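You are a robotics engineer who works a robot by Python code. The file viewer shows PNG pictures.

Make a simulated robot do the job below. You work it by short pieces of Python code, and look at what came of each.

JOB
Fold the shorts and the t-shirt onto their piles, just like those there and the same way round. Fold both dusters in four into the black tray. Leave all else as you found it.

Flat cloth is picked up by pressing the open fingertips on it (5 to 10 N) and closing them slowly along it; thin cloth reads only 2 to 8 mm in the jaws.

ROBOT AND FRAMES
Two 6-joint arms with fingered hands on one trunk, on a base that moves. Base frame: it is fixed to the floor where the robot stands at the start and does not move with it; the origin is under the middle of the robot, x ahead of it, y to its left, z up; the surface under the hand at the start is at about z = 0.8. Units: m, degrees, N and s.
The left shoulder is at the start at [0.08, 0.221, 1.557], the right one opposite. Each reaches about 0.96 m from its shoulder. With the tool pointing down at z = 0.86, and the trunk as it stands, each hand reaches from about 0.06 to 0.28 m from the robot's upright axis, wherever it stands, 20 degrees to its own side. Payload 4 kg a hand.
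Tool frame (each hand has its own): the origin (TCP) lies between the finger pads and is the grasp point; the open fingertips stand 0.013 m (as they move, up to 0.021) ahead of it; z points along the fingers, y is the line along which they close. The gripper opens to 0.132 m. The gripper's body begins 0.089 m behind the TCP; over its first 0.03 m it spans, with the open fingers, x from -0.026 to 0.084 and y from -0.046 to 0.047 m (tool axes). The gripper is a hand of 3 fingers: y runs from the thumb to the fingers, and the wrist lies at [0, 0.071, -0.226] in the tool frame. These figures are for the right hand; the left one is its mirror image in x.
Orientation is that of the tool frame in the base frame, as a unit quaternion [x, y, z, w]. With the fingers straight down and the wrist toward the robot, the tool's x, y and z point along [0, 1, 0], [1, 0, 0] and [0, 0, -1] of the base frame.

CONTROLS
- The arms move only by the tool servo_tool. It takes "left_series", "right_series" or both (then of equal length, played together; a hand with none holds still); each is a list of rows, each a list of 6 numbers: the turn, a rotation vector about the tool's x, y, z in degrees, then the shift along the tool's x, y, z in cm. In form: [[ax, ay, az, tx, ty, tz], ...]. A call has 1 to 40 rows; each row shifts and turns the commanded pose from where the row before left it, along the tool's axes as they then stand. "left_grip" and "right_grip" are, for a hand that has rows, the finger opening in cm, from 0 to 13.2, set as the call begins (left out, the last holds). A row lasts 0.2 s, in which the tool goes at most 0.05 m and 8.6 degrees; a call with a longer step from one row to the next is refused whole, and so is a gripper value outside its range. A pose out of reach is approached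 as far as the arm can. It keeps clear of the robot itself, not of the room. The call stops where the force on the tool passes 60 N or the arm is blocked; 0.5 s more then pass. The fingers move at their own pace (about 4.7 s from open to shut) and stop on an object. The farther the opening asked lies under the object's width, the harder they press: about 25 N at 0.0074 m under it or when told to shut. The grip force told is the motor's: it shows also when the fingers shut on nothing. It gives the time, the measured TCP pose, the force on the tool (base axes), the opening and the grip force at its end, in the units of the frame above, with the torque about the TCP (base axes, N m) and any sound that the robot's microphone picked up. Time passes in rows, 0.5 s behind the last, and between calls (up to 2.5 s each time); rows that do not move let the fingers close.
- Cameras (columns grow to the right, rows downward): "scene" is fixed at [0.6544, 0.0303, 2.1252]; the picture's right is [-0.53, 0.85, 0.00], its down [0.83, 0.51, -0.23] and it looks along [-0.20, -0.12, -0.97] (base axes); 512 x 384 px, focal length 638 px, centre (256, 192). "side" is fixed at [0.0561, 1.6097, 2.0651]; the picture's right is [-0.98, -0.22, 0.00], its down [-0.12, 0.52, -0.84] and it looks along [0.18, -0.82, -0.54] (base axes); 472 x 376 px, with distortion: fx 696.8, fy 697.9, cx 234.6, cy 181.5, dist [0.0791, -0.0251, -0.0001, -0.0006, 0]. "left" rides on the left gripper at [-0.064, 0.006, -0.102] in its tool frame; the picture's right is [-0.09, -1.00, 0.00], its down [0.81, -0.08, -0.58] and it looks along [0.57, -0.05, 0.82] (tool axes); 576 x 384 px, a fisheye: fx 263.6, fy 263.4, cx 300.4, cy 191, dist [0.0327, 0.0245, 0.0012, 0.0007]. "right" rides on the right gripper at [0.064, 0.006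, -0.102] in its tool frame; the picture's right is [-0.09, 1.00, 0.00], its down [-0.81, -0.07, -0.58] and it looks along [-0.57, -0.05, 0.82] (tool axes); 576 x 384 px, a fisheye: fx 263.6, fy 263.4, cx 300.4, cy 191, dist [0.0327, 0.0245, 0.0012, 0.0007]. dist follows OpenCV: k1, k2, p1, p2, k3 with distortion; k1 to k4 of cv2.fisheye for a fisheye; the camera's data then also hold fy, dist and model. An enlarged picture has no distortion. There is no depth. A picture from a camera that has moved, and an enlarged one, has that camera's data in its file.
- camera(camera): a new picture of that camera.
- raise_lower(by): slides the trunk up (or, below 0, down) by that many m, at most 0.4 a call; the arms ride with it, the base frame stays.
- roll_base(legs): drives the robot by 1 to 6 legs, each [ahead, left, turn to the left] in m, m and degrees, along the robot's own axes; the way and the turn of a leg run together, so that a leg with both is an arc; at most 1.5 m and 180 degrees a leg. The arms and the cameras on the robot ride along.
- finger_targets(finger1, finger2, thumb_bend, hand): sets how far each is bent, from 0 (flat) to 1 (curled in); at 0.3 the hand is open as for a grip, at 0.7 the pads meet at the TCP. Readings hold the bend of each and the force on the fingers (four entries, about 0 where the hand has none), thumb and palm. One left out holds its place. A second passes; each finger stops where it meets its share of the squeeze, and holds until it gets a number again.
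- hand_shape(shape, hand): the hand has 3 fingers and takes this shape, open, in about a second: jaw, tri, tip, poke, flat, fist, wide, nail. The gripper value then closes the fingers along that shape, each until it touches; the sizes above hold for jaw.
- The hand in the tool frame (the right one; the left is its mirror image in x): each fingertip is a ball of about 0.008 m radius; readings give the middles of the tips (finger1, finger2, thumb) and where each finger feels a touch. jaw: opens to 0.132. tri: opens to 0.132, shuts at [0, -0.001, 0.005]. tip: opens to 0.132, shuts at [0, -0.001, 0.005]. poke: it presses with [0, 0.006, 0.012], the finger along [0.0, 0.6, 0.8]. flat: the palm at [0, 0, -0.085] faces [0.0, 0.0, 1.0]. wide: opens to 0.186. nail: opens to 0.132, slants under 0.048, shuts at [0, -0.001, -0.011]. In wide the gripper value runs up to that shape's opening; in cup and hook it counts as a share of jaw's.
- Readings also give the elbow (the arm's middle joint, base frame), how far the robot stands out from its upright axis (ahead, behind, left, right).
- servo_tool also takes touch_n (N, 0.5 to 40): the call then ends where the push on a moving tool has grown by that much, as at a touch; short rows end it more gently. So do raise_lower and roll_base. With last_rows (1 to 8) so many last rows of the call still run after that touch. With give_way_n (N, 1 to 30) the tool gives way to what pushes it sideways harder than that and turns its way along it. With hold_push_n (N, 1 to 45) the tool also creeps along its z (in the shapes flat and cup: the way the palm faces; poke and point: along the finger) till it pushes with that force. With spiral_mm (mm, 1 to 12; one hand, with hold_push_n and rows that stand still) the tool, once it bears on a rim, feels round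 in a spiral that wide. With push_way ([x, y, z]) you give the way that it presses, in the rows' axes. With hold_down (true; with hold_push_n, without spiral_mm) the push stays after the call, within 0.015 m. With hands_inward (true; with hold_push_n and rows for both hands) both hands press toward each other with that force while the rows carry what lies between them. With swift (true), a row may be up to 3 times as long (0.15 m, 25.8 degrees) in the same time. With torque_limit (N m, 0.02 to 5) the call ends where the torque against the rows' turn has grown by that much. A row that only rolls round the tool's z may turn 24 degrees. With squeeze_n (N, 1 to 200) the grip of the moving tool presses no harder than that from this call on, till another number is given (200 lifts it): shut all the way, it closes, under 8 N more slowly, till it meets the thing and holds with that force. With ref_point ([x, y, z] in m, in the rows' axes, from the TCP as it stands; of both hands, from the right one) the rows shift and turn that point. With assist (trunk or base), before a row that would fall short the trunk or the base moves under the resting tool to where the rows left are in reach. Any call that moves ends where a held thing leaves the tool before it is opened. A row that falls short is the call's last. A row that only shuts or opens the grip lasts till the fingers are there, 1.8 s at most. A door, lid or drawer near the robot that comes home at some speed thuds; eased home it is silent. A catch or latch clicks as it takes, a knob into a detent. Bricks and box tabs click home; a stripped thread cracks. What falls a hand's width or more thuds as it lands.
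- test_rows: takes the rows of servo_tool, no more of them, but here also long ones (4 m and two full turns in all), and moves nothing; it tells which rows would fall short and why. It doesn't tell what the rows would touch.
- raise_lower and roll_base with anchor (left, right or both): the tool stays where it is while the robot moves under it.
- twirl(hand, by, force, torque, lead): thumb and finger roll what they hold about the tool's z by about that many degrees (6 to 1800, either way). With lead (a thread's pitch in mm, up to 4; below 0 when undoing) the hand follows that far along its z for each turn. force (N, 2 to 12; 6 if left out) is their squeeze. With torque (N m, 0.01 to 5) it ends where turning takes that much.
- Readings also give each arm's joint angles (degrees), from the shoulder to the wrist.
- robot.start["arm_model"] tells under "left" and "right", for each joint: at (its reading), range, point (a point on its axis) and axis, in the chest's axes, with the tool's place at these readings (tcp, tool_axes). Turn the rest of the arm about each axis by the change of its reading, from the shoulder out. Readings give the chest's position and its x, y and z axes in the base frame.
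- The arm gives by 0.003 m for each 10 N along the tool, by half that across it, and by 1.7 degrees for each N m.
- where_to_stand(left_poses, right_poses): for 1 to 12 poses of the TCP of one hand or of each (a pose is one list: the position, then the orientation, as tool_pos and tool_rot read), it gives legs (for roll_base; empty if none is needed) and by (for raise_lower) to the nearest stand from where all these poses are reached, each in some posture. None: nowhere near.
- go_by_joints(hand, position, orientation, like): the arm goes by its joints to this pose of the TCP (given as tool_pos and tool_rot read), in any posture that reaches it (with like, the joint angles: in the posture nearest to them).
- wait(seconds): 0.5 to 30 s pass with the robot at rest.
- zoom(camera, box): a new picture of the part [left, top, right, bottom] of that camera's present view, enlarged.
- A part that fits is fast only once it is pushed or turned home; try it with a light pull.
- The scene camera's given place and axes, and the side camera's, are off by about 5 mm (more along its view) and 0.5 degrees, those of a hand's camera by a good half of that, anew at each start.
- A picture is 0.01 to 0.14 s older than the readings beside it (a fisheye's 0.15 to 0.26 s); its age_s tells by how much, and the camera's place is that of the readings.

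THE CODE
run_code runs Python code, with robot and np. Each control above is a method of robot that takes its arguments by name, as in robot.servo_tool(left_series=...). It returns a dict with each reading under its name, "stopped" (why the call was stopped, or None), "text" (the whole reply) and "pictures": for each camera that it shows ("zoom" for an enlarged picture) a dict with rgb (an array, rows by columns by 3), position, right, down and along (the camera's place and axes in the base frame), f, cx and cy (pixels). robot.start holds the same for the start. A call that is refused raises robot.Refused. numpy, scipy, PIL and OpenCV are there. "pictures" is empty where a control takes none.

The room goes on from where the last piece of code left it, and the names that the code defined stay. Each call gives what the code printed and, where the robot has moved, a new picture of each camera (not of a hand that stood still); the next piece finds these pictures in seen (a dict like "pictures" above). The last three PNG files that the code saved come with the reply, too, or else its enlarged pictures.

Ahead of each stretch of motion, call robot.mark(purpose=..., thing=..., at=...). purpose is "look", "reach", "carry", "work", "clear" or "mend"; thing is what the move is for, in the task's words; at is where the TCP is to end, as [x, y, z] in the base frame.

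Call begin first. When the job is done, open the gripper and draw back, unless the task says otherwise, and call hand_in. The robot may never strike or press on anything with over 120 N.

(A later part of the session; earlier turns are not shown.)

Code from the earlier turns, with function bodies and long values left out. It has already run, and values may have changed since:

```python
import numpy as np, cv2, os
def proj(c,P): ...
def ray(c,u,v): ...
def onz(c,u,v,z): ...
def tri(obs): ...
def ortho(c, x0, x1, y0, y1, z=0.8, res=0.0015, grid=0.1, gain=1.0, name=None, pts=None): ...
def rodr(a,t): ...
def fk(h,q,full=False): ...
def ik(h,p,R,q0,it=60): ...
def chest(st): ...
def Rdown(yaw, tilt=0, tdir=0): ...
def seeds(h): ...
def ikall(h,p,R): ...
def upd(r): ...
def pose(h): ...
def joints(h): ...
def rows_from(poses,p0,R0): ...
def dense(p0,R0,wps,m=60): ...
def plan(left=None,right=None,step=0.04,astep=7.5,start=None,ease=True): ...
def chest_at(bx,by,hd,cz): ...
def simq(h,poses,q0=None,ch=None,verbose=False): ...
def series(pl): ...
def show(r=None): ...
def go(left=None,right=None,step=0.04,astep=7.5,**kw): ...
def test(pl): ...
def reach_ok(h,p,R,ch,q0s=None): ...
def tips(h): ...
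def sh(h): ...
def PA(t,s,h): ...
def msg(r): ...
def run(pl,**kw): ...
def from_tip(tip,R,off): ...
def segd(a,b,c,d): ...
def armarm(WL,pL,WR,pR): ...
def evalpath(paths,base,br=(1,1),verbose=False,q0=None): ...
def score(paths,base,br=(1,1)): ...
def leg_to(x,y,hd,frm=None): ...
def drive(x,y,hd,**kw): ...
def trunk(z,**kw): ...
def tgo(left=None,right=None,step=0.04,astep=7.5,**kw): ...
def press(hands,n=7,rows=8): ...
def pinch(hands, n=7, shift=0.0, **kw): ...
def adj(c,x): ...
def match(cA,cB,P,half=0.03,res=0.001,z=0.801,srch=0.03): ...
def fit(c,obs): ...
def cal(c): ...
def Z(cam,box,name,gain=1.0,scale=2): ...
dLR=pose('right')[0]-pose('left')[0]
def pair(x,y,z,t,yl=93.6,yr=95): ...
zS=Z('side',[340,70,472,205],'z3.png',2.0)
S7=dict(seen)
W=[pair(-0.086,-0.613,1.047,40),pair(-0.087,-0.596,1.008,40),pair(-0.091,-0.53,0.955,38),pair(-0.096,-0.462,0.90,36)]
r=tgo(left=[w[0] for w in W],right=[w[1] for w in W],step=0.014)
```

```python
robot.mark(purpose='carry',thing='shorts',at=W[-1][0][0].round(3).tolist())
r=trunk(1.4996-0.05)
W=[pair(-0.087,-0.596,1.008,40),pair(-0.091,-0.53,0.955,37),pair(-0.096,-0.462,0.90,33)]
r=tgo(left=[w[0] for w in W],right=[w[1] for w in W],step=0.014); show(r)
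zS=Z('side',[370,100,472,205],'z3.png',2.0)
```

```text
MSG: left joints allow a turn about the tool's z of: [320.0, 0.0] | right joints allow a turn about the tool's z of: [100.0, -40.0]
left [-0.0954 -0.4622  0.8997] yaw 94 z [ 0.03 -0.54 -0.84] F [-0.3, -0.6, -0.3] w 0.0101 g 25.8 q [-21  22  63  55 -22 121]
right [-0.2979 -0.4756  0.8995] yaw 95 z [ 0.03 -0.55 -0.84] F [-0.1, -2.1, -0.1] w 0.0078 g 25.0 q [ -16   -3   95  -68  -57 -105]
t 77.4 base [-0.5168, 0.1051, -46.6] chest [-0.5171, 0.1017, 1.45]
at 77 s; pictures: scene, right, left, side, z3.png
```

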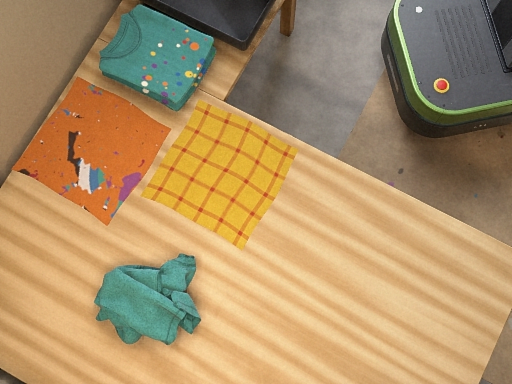

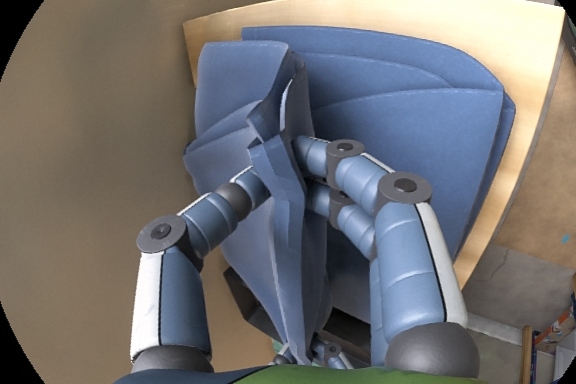

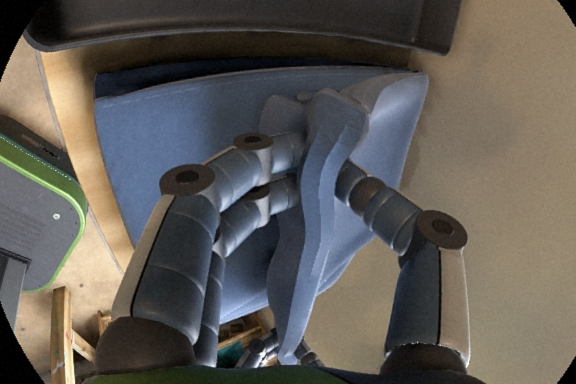

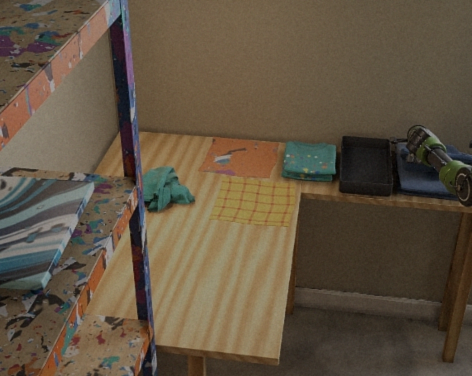

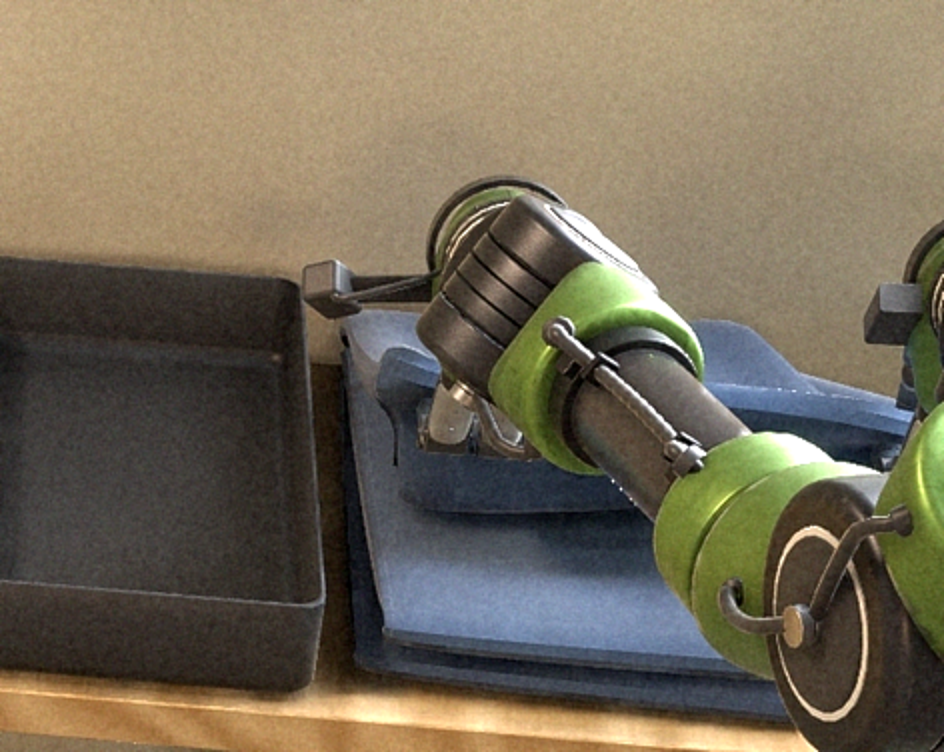

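```python
S8=dict(seen)
a=Z('left',[240,30,460,250],'z1.png',1.6,1.6); b=Z('right',[140,10,360,230],'z2.png',1.3,1.6); c=Z('side',[388,135,448,175],'z3.png',2.2)
```

```text
at 77 s; pictures: z1.png, z2.png, z3.png
```

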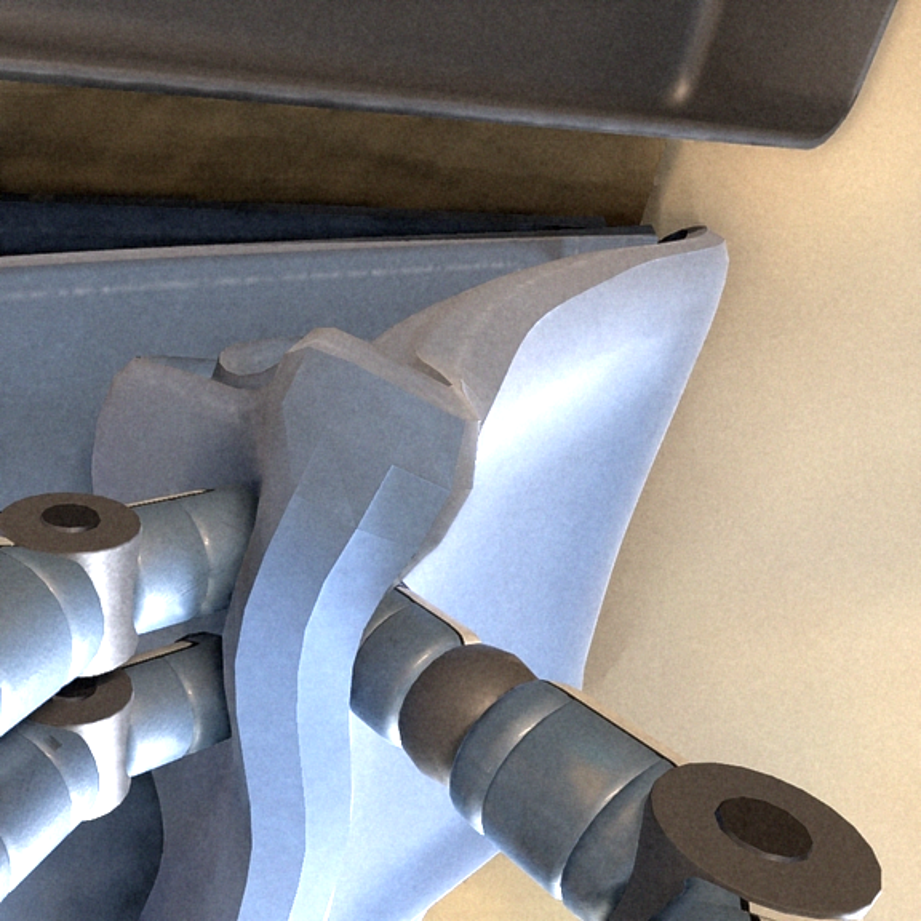

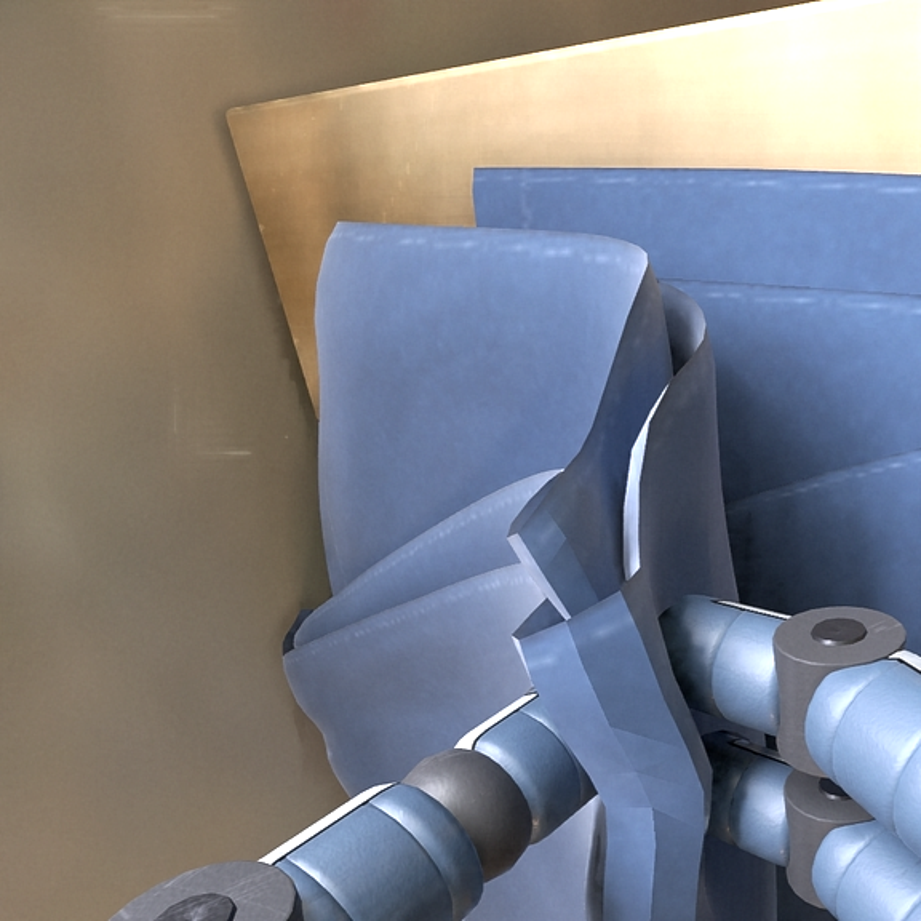

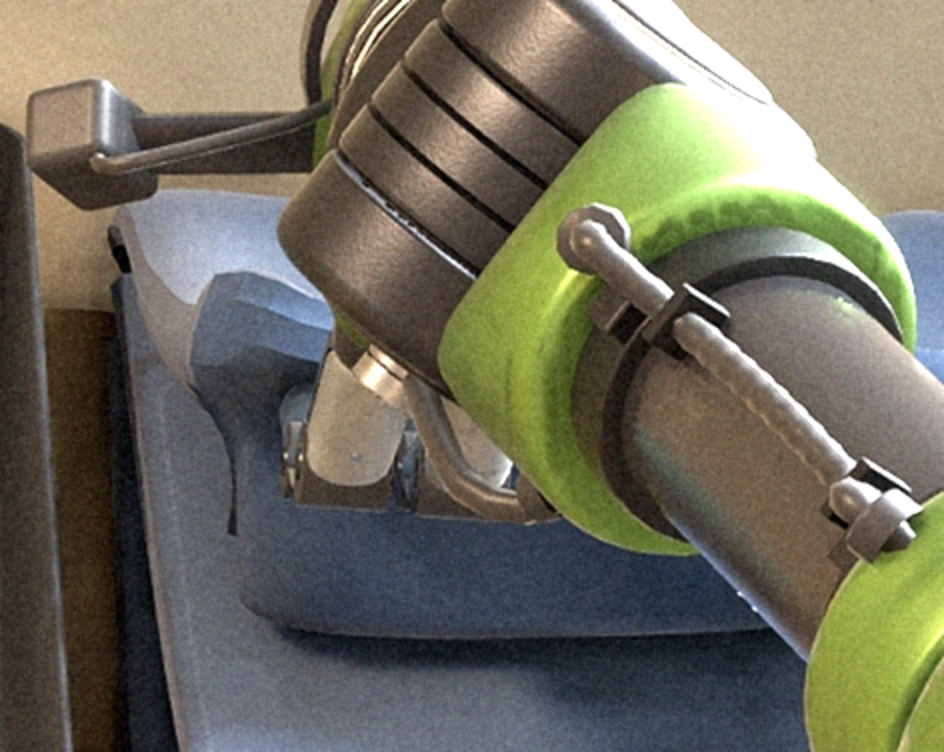

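```python
W=[pair(-0.099,-0.43,0.882,33),pair(-0.101,-0.400,0.862,33)]
robot.mark(purpose='carry',thing='shorts',at=W[-1][0][0].round(3).tolist())
r=tgo(left=[w[0] for w in W],right=[w[1] for w in W],step=0.012); show(r)
a=Z('left',[240,30,480,270],'z1.png',1.6,1.6); b=Z('right',[110,10,360,260],'z2.png',1.3,1.6); c=Z('side',[388,130,472,200],'z3.png',2.2)
```

```text
MSG: left joints allow a turn about the tool's z of: [320.0, -10.0] | right joints allow a turn about the tool's z of: [100.0, -50.0]
left [-0.1015 -0.4006  0.8626] yaw 94 z [ 0.03 -0.55 -0.84] F [-0.1, -0.9, -0.3] w 0.0101 g 25.0 q [-19  13  70  63 -23 113]
right [-0.3036 -0.4132  0.8628] yaw 95 z [ 0.03 -0.54 -0.84] F [0.0, -2.9, 0.3] w 0.0078 g 24.3 q [-24  -7  94 -72 -64 -96]
t 79.5 base [-0.5168, 0.1051, -46.6] chest [-0.5172, 0.1024, 1.45]
at 80 s; pictures: scene, right, left, side, z1.png, z2.png, z3.png
```

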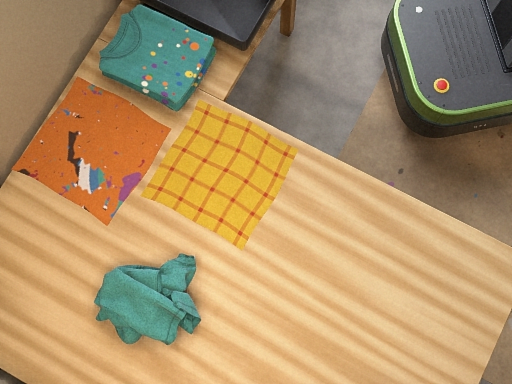

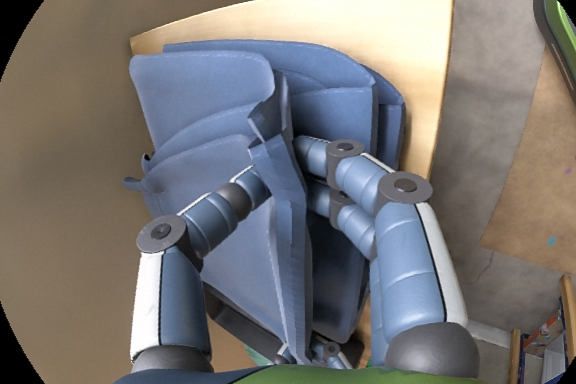

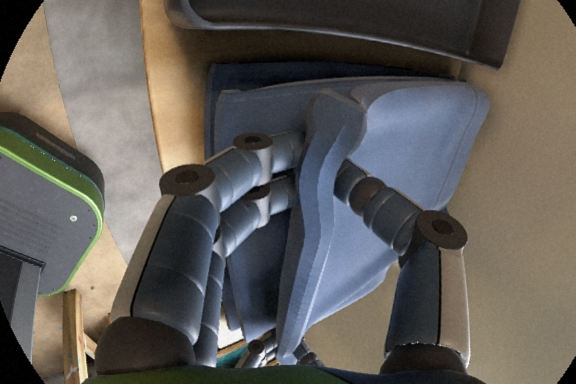

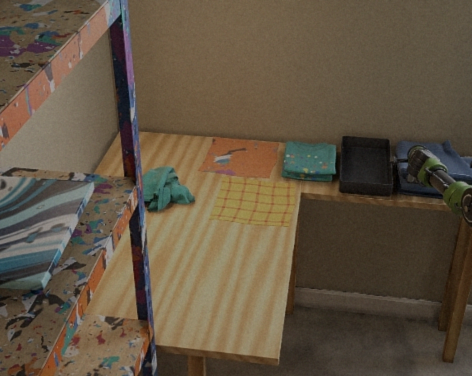

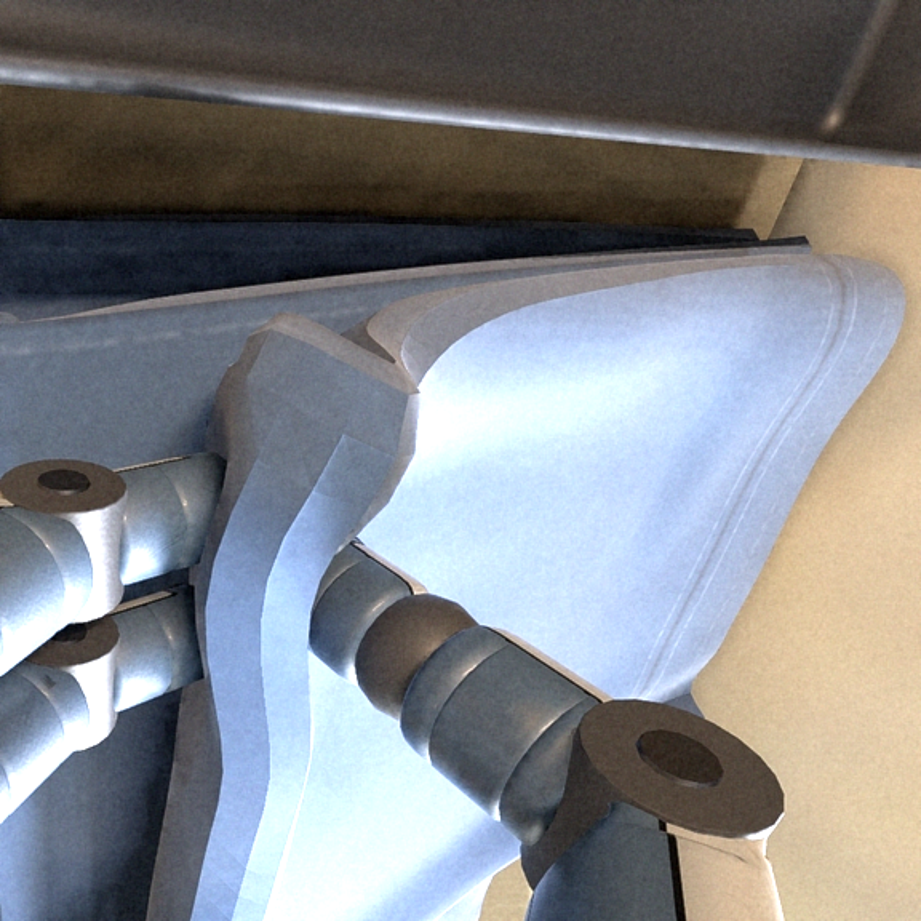

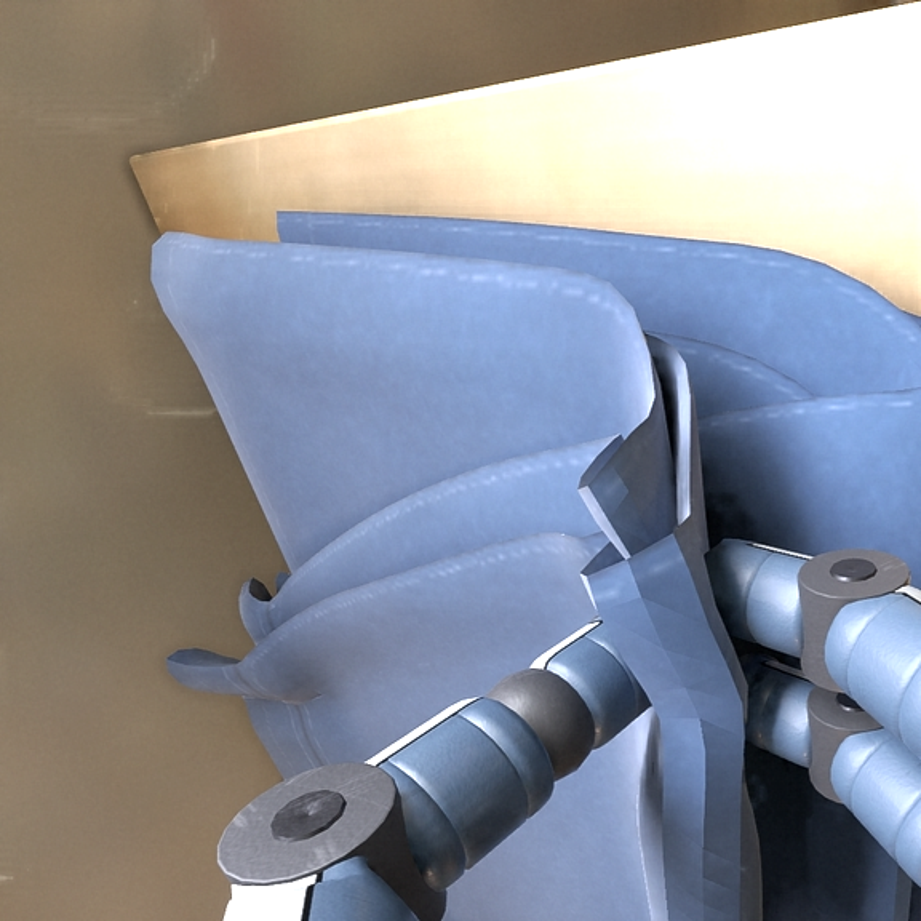

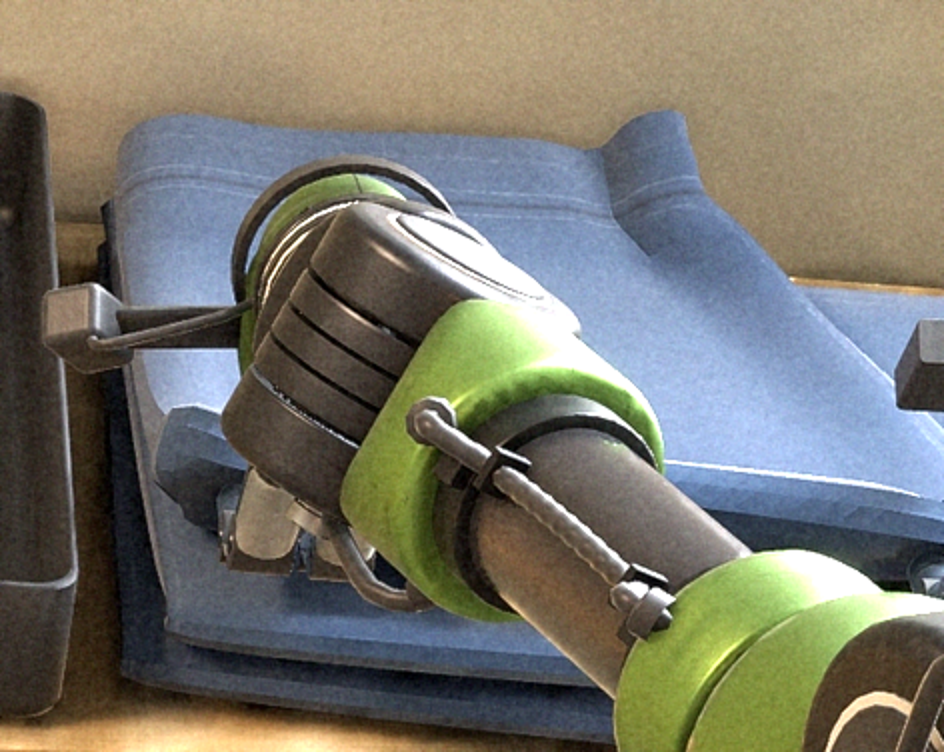

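```python
W=[pair(-0.101,-0.394,0.853,33)]
robot.mark(purpose='carry',thing='shorts',at=W[-1][0][0].round(3).tolist())
r=tgo(left=[w[0] for w in W],right=[w[1] for w in W],step=0.008)
W=[pair(-0.101,-0.388,0.862,25)]
robot.mark(purpose='clear',thing='shorts',at=W[-1][0][0].round(3).tolist())
r=tgo(left=[w[0] for w in W],right=[w[1] for w in W],step=0.004,astep=1.4,left_grip=5,right_grip=5); show(r)
b=Z('right',[110,10,400,300],'z2.png',1.3,1.6); c=Z('side',[388,130,472,200],'z3.png',2.2)
```

```text
MSG: left joints allow a turn about the tool's z of: [320.0, -10.0] | right joints allow a turn about the tool's z of: [110.0, -50.0]
MSG: left joints allow a turn about the tool's z of: [330.0, -10.0] | right joints allow a turn about the tool's z of: [90.0, -50.0]
left [-0.1007 -0.3874  0.8612] yaw 93 z [ 0.03 -0.43 -0.9 ] F [0.3, -0.2, 0.2] w 0.0501 g 0.1 q [-19  14  73  41 -29 133]
right [-0.3027 -0.4011  0.8618] yaw 95 z [ 0.03 -0.42 -0.91] F [-0.4, -1.5, 0.0] w 0.0504 g 0.0 q [ -23   -6   97  -62  -65 -104]
t 82.7 base [-0.5168, 0.1051, -46.6] chest [-0.5172, 0.1025, 1.45]
at 83 s; pictures: scene, right, left, side, z2.png, z3.png
```

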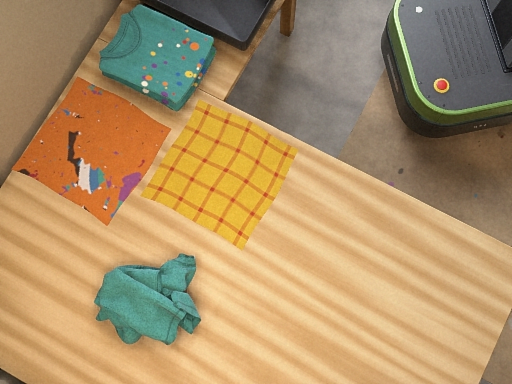

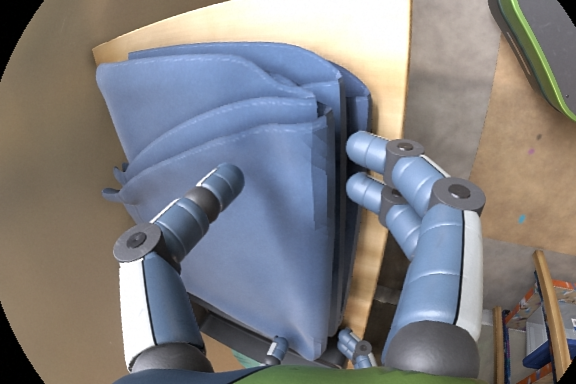

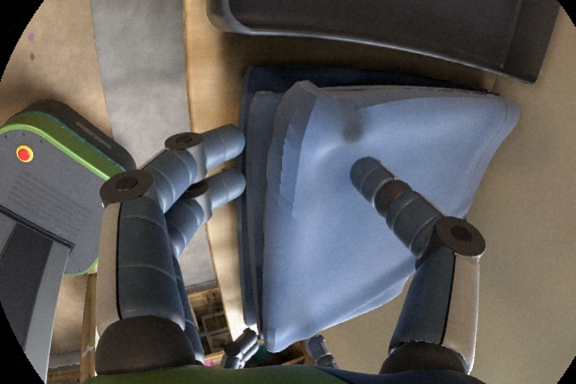

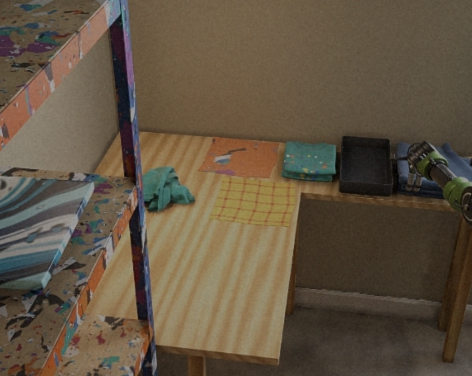

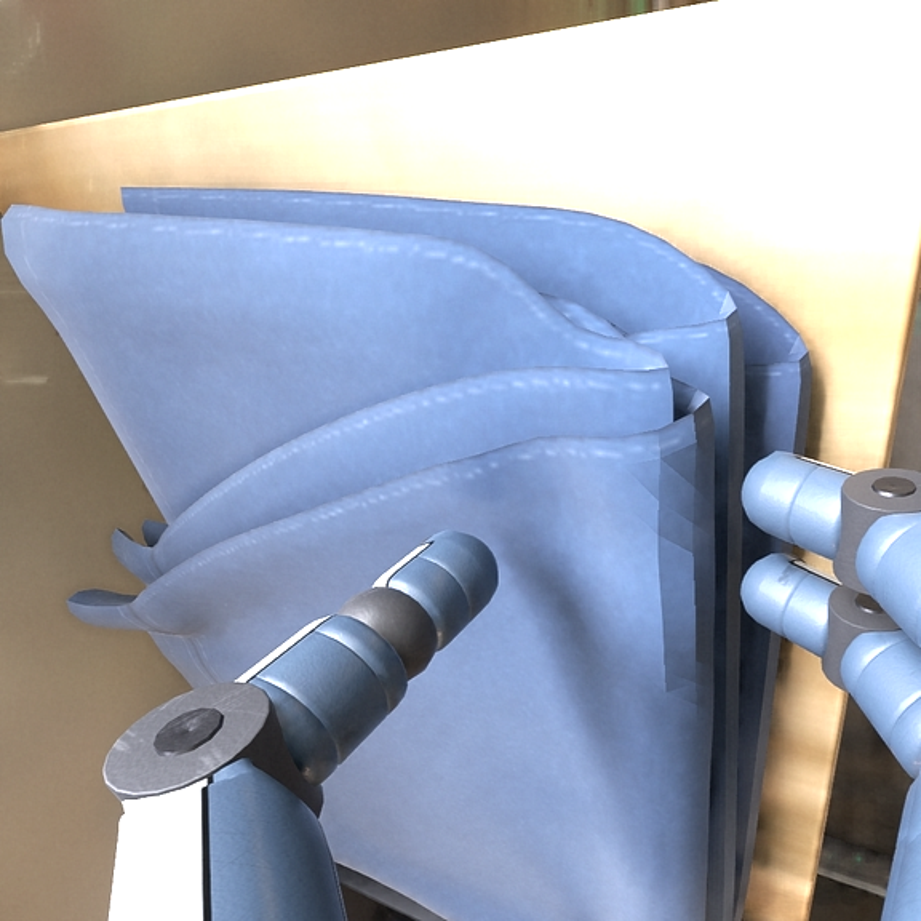

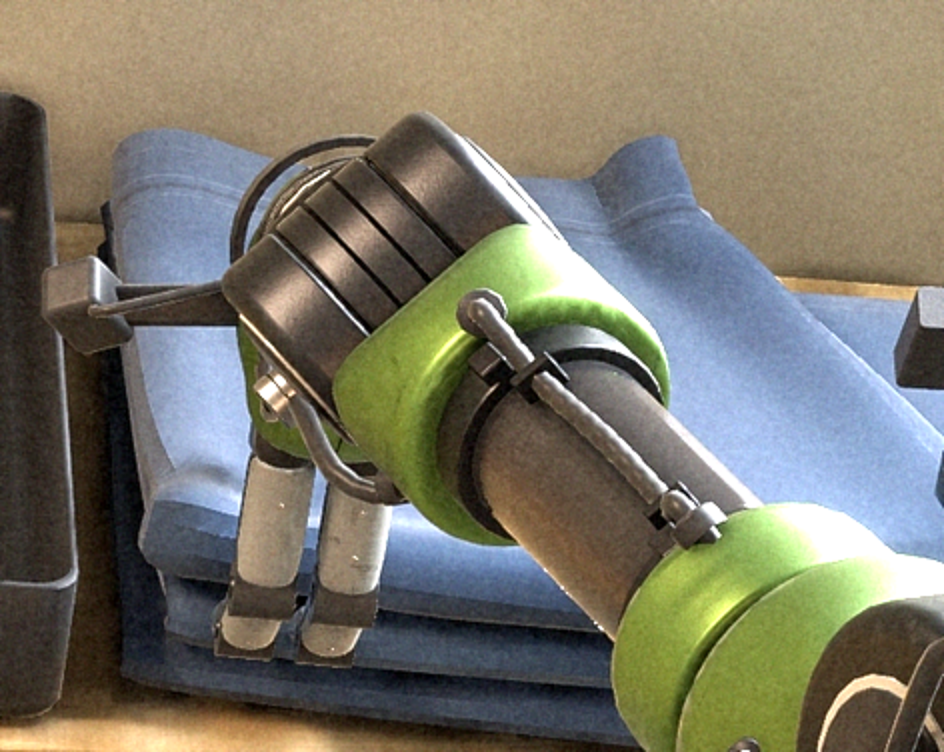

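```python
W=[pair(-0.101,-0.40,0.91,22),pair(-0.101,-0.44,0.955,22)]
robot.mark(purpose='clear',thing='shorts',at=W[-1][0][0].round(3).tolist())
r=tgo(left=[w[0] for w in W],right=[w[1] for w in W],step=0.03); show(r)
zL=Z('left',[200,30,500,330],'z1.png',1.5,1.6); zR=Z('right',[110,10,400,300],'z2.png',1.2,1.6); zS=Z('side',[388,130,472,200],'z3.png',2.2)
```

```text
MSG: left joints allow a turn about the tool's z of: [340.0, -10.0] | right joints allow a turn about the tool's z of: [70.0, -30.0]
left [-0.1017 -0.4406  0.9549] yaw 93 z [ 0.02 -0.37 -0.93] F [0.5, 0.0, 0.0] w 0.0501 g 0.1 q [-22  23  77  24 -42 153]
right [-0.3035 -0.4528  0.9555] yaw 95 z [ 0.02 -0.38 -0.93] F [-0.2, -1.4, 0.2] w 0.0504 g 0.1 q [ -14   -2  109  -50  -68 -125]
t 84.2 base [-0.5168, 0.1051, -46.6] chest [-0.5172, 0.1021, 1.45]
at 84 s; pictures: scene, right, left, side, z1.png, z2.png, z3.png
```

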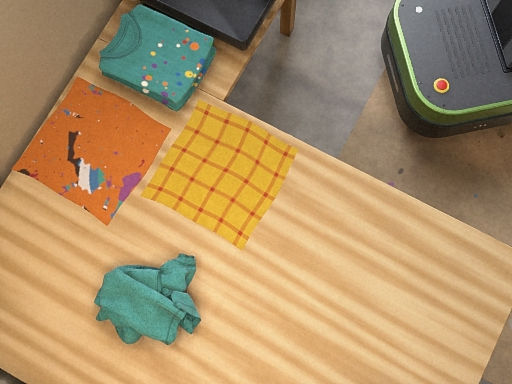

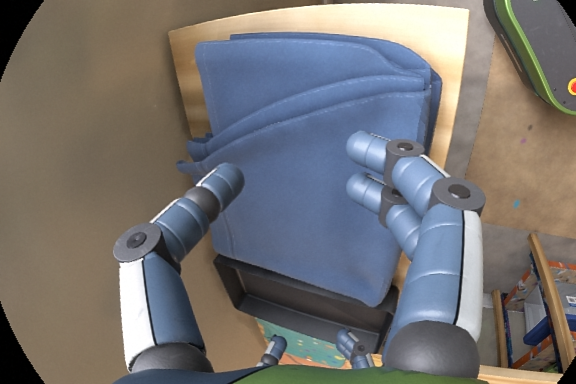

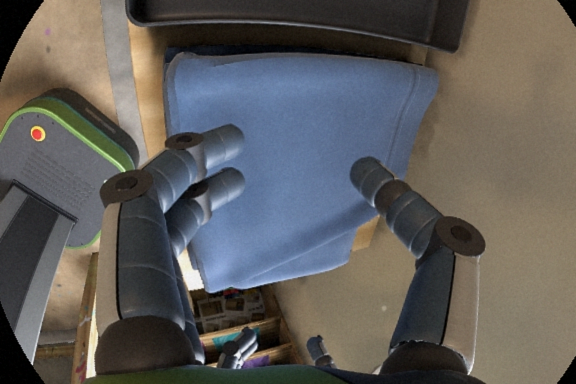

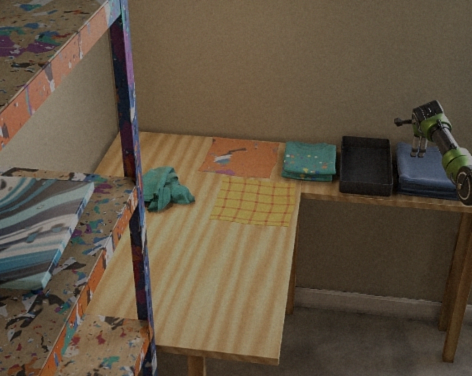

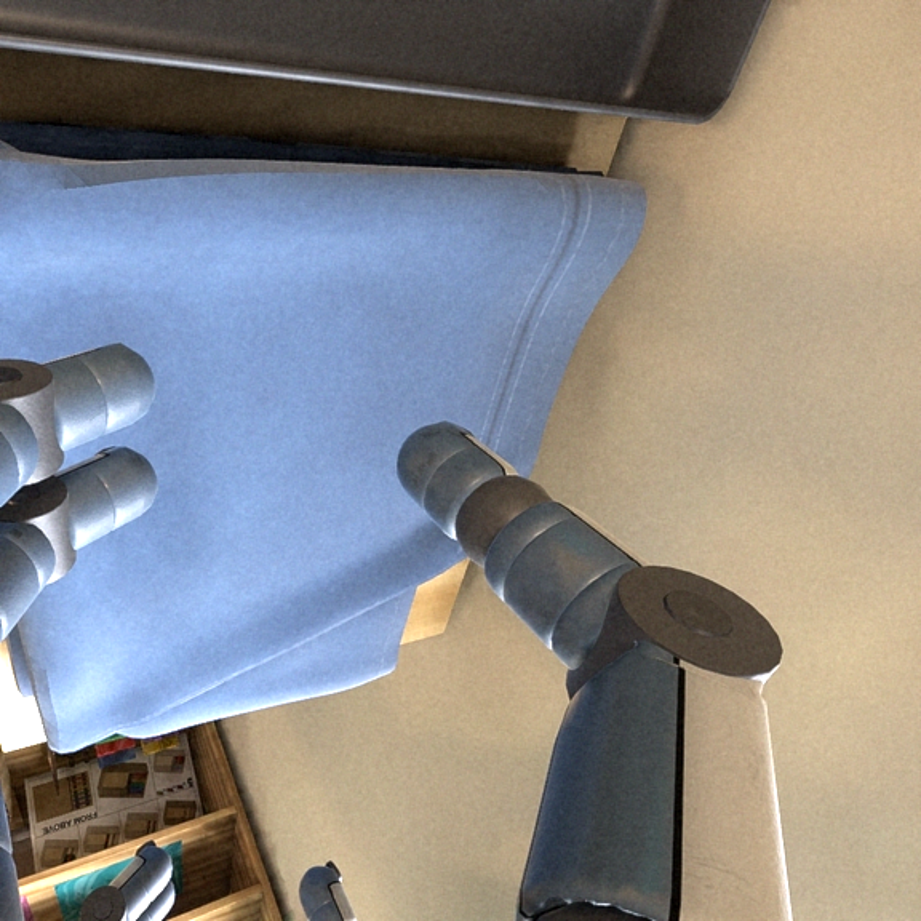

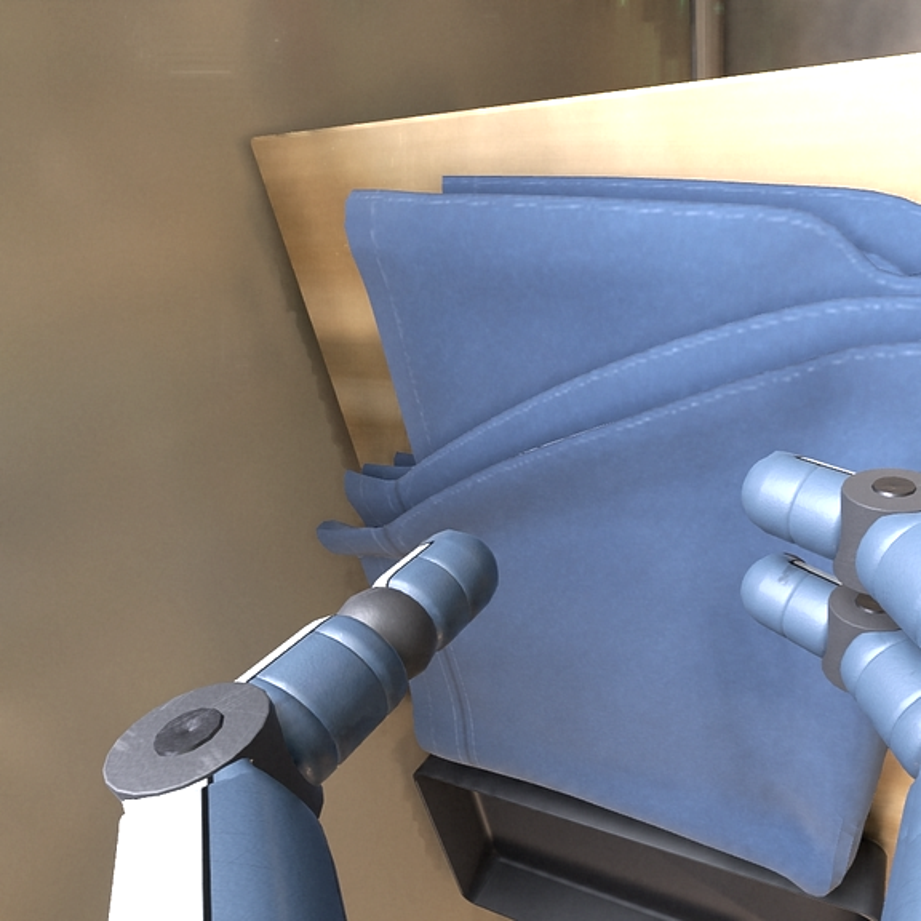

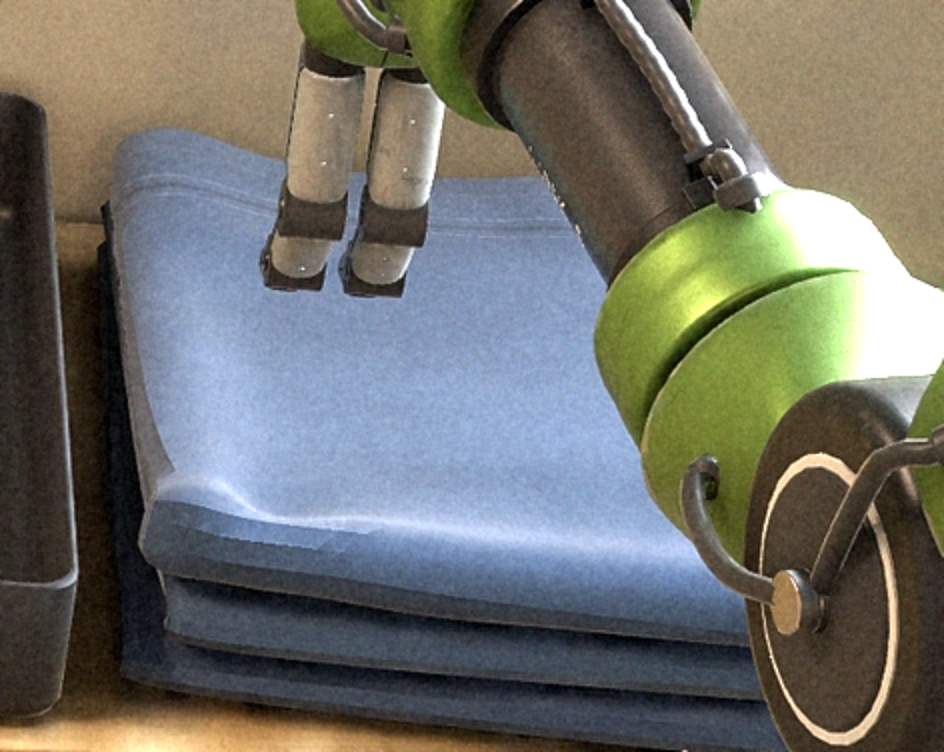

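```python
k=1.6
print('mid corner',tri([(zS,135/2,133/2),(zL,643/k,190/k)]))
print('side corner',tri([(c,672/2,137/2),(zR,322/k,524/k)]))
print('fold corner',tri([(zS,160/2,503/2),(seen['left'],180,55)]))
PL=np.array([-0.072,-0.612,0]); PR=np.array([-0.228,-0.632,0])
pl=plan(left=[(PL+[0,0.03,0.925],Rdown(93.6,25,-86)),(PL+[0,0,0.885],Rdown(93.6,25,-86)),(PL+[0,0,0.85],Rdown(93.6,25,-86))],
        right=[(PR+[-0.01,0.03,0.925],Rdown(100,25,-70)),(PR+[0,0,0.885],Rdown(100,25,-70)),(PR+[0,0,0.85],Rdown(100,25,-70))])
test(pl)
```

```text
mid corner (array([-0.05273358, -0.61591807,  0.86253706]), [0.00509427122174682, 0.005094271221746776])
side corner (array([-0.22805973, -0.64446104,  0.86645002]), [0.0017545212258179533, 0.0017545212258182734])
fold corner (array([-0.06438789, -0.38625334,  0.86088152]), [0.004274190719140598, 0.0042741907191406045])
left hand would fall short: row 5, 6, 7, 8 (row 5: the arm is stretched; short by 0.023 m and 1.0 degrees; the last pose is in reach with the trunk moved by -0.25 m; with assist the robot looks for a place from which the rows are in reach)
left fingertips at the last pose, as now bent (base frame): [[-0.062, -0.583, 0.831], [-0.086, -0.585, 0.831], [-0.07, -0.644, 0.86]]
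right fingertips at the last pose, as now bent (base frame): [[-0.243, -0.606, 0.83], [-0.219, -0.602, 0.832], [-0.222, -0.664, 0.86]]
at 84 s; pictures: scene, side
```

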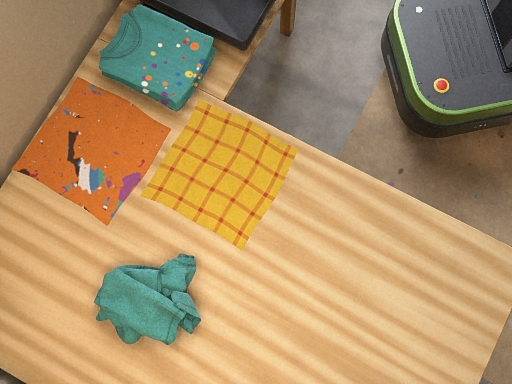

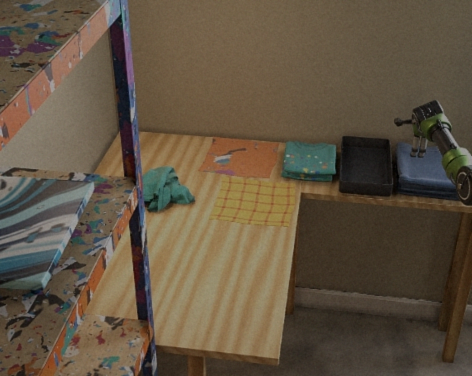

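```python
robot.mark(purpose='work',thing='shorts',at=[-0.066,-0.605,0.85])
r=drive(-0.46,0.0,-46.6); r=trunk(1.41); show(r)
PL=np.array([-0.066,-0.607,0]); PR=np.array([-0.224,-0.630,0])
r=tgo(left=[(PL+[0,0,0.89],Rdown(84,25,-86))],right=[(PR+[0,0,0.893],Rdown(100,25,-70))],step=0.006,left_grip=0.6,right_grip=0.6); show(r)
```

```text
left [-0.0417 -0.548   0.9159] yaw 93 z [ 0.02 -0.37 -0.93] F [0.1, -0.1, 0.1] w 0.0501 g 0.0 q [-22  22  79  25 -42 152]
right [-0.2439 -0.5599  0.9161] yaw 95 z [ 0.02 -0.38 -0.93] F [0.1, -1.0, 0.3] w 0.0504 g 0.0 q [ -15   -2  110  -51  -69 -125]
t 87.6 base [-0.457, -0.0023, -46.7] chest [-0.4584, -0.0147, 1.4101]
MSG: left joints allow a turn about the tool's z of: [80.0, -20.0] | right joints allow a turn about the tool's z of: [110.0, -20.0]
left [-0.0663 -0.6075  0.8896] yaw 83 z [ 0.03 -0.42 -0.91] F [0.3, 0.1, 0.1] w 0.005 g 0.0 q [-25  29  62  38 -33 133]
right [-0.2236 -0.6306  0.8924] yaw 99 z [ 0.14 -0.4  -0.91] F [-0.2, -1.1, 0.0] w 0.0056 g 0.1 q [  -6    2  100  -44  -52 -127]
t 91.5 base [-0.457, -0.0023, -46.7] chest [-0.4582, -0.0155, 1.4101]
at 92 s; pictures: scene, right, left, side
```

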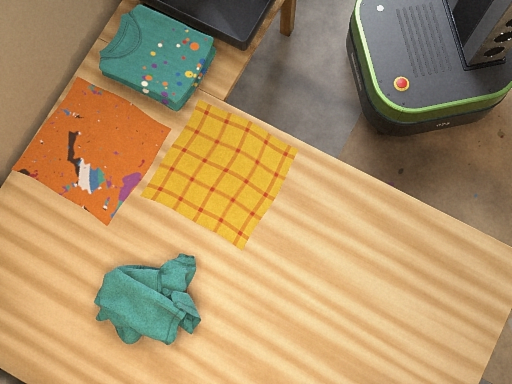

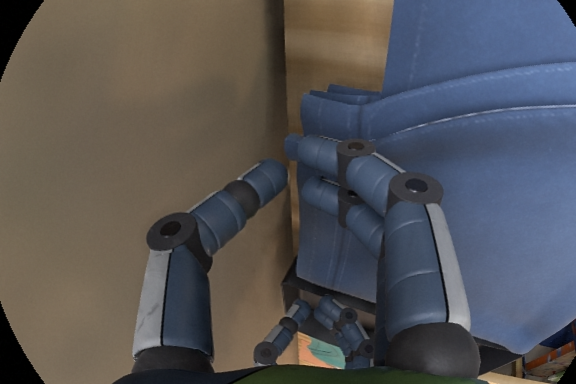

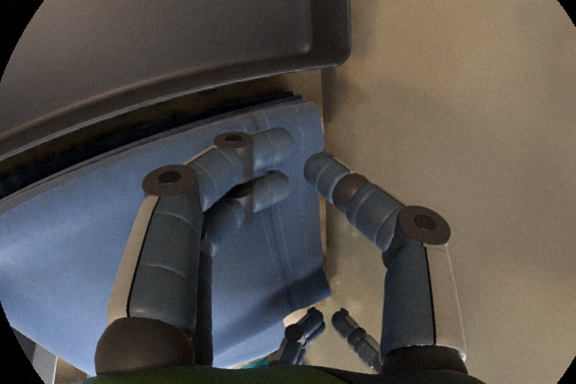

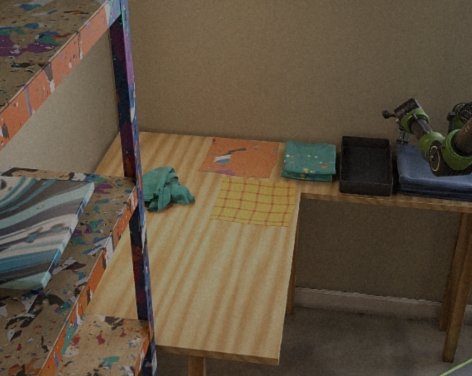

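```python
pL,RL=pose('left'); pR,RR=pose('right')
r=tgo(left=[(pL+[0.004,-0.004,-0.052],RL)],right=[(pR+[-0.006,-0.006,-0.055],RR)],step=0.005,touch_n=5); show(r)
a=Z('right',[220,70,400,250],'z1.png',1.5,1.3)
robot.mark(purpose='clear',thing='shorts',at=[-0.066,-0.52,0.96])
r=tgo(left=[(pL+[0,0.01,0.01],RL),(pL+[0,0.09,0.07],RL)],right=[(pR+[0,0.01,0.01],RR),(pR+[-0.03,0.09,0.07],RR)],step=0.03); show(r)
zR=Z('right',[110,30,400,320],'z2.png',1.3,1.6); zS=Z('side',[388,130,472,200],'z3.png',2.2)
```

```text
MSG: left joints allow a turn about the tool's z of: [60.0, -10.0] | right joints allow a turn about the tool's z of: [140.0, -30.0] | stopped in row 11 (left hand): the force on the tool changed by as much as was asked; the commanded pose now lies on the row's line, as far along as the tool got
STOPPED: stopped in row 11 (left hand): the force on the tool changed by as much as was asked; the commanded pose now lies on the row's line, as far along as the tool got
left [-0.0629 -0.6107  0.8561] yaw 83 z [ 0.03 -0.42 -0.91] F [-0.4, 0.4, 2.8] w 0.005 g 0.0 q [-25  31  53  46 -28 124]
right [-0.2278 -0.6353  0.8546] yaw 99 z [ 0.14 -0.39 -0.91] F [-0.7, -0.3, 1.5] w 0.0056 g 0.0 q [  -5    2   94  -47  -46 -122]
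t 94.2 base [-0.457, -0.0023, -46.7] chest [-0.4583, -0.0158, 1.41]
MSG: left joints allow a turn about the tool's z of: [120.0, -10.0] | right joints allow a turn about the tool's z of: [70.0, -30.0]
left [-0.067  -0.5162  0.9595] yaw 83 z [ 0.03 -0.42 -0.91] F [0.0, 0.1, -0.4] w 0.0056 g 0.0 q [-21  16  94  30 -51 144]
right [-0.2539 -0.5389  0.963 ] yaw 99 z [ 0.14 -0.4  -0.91] F [-0.2, -1.5, -0.2] w 0.0053 g 0.1 q [ -15   -8  122  -45  -66 -130]
t 97.4 base [-0.457, -0.0023, -46.7] chest [-0.4584, -0.0147, 1.4101]
at 97 s; pictures: scene, right, left, side, z1.png, z2.png, z3.png
```

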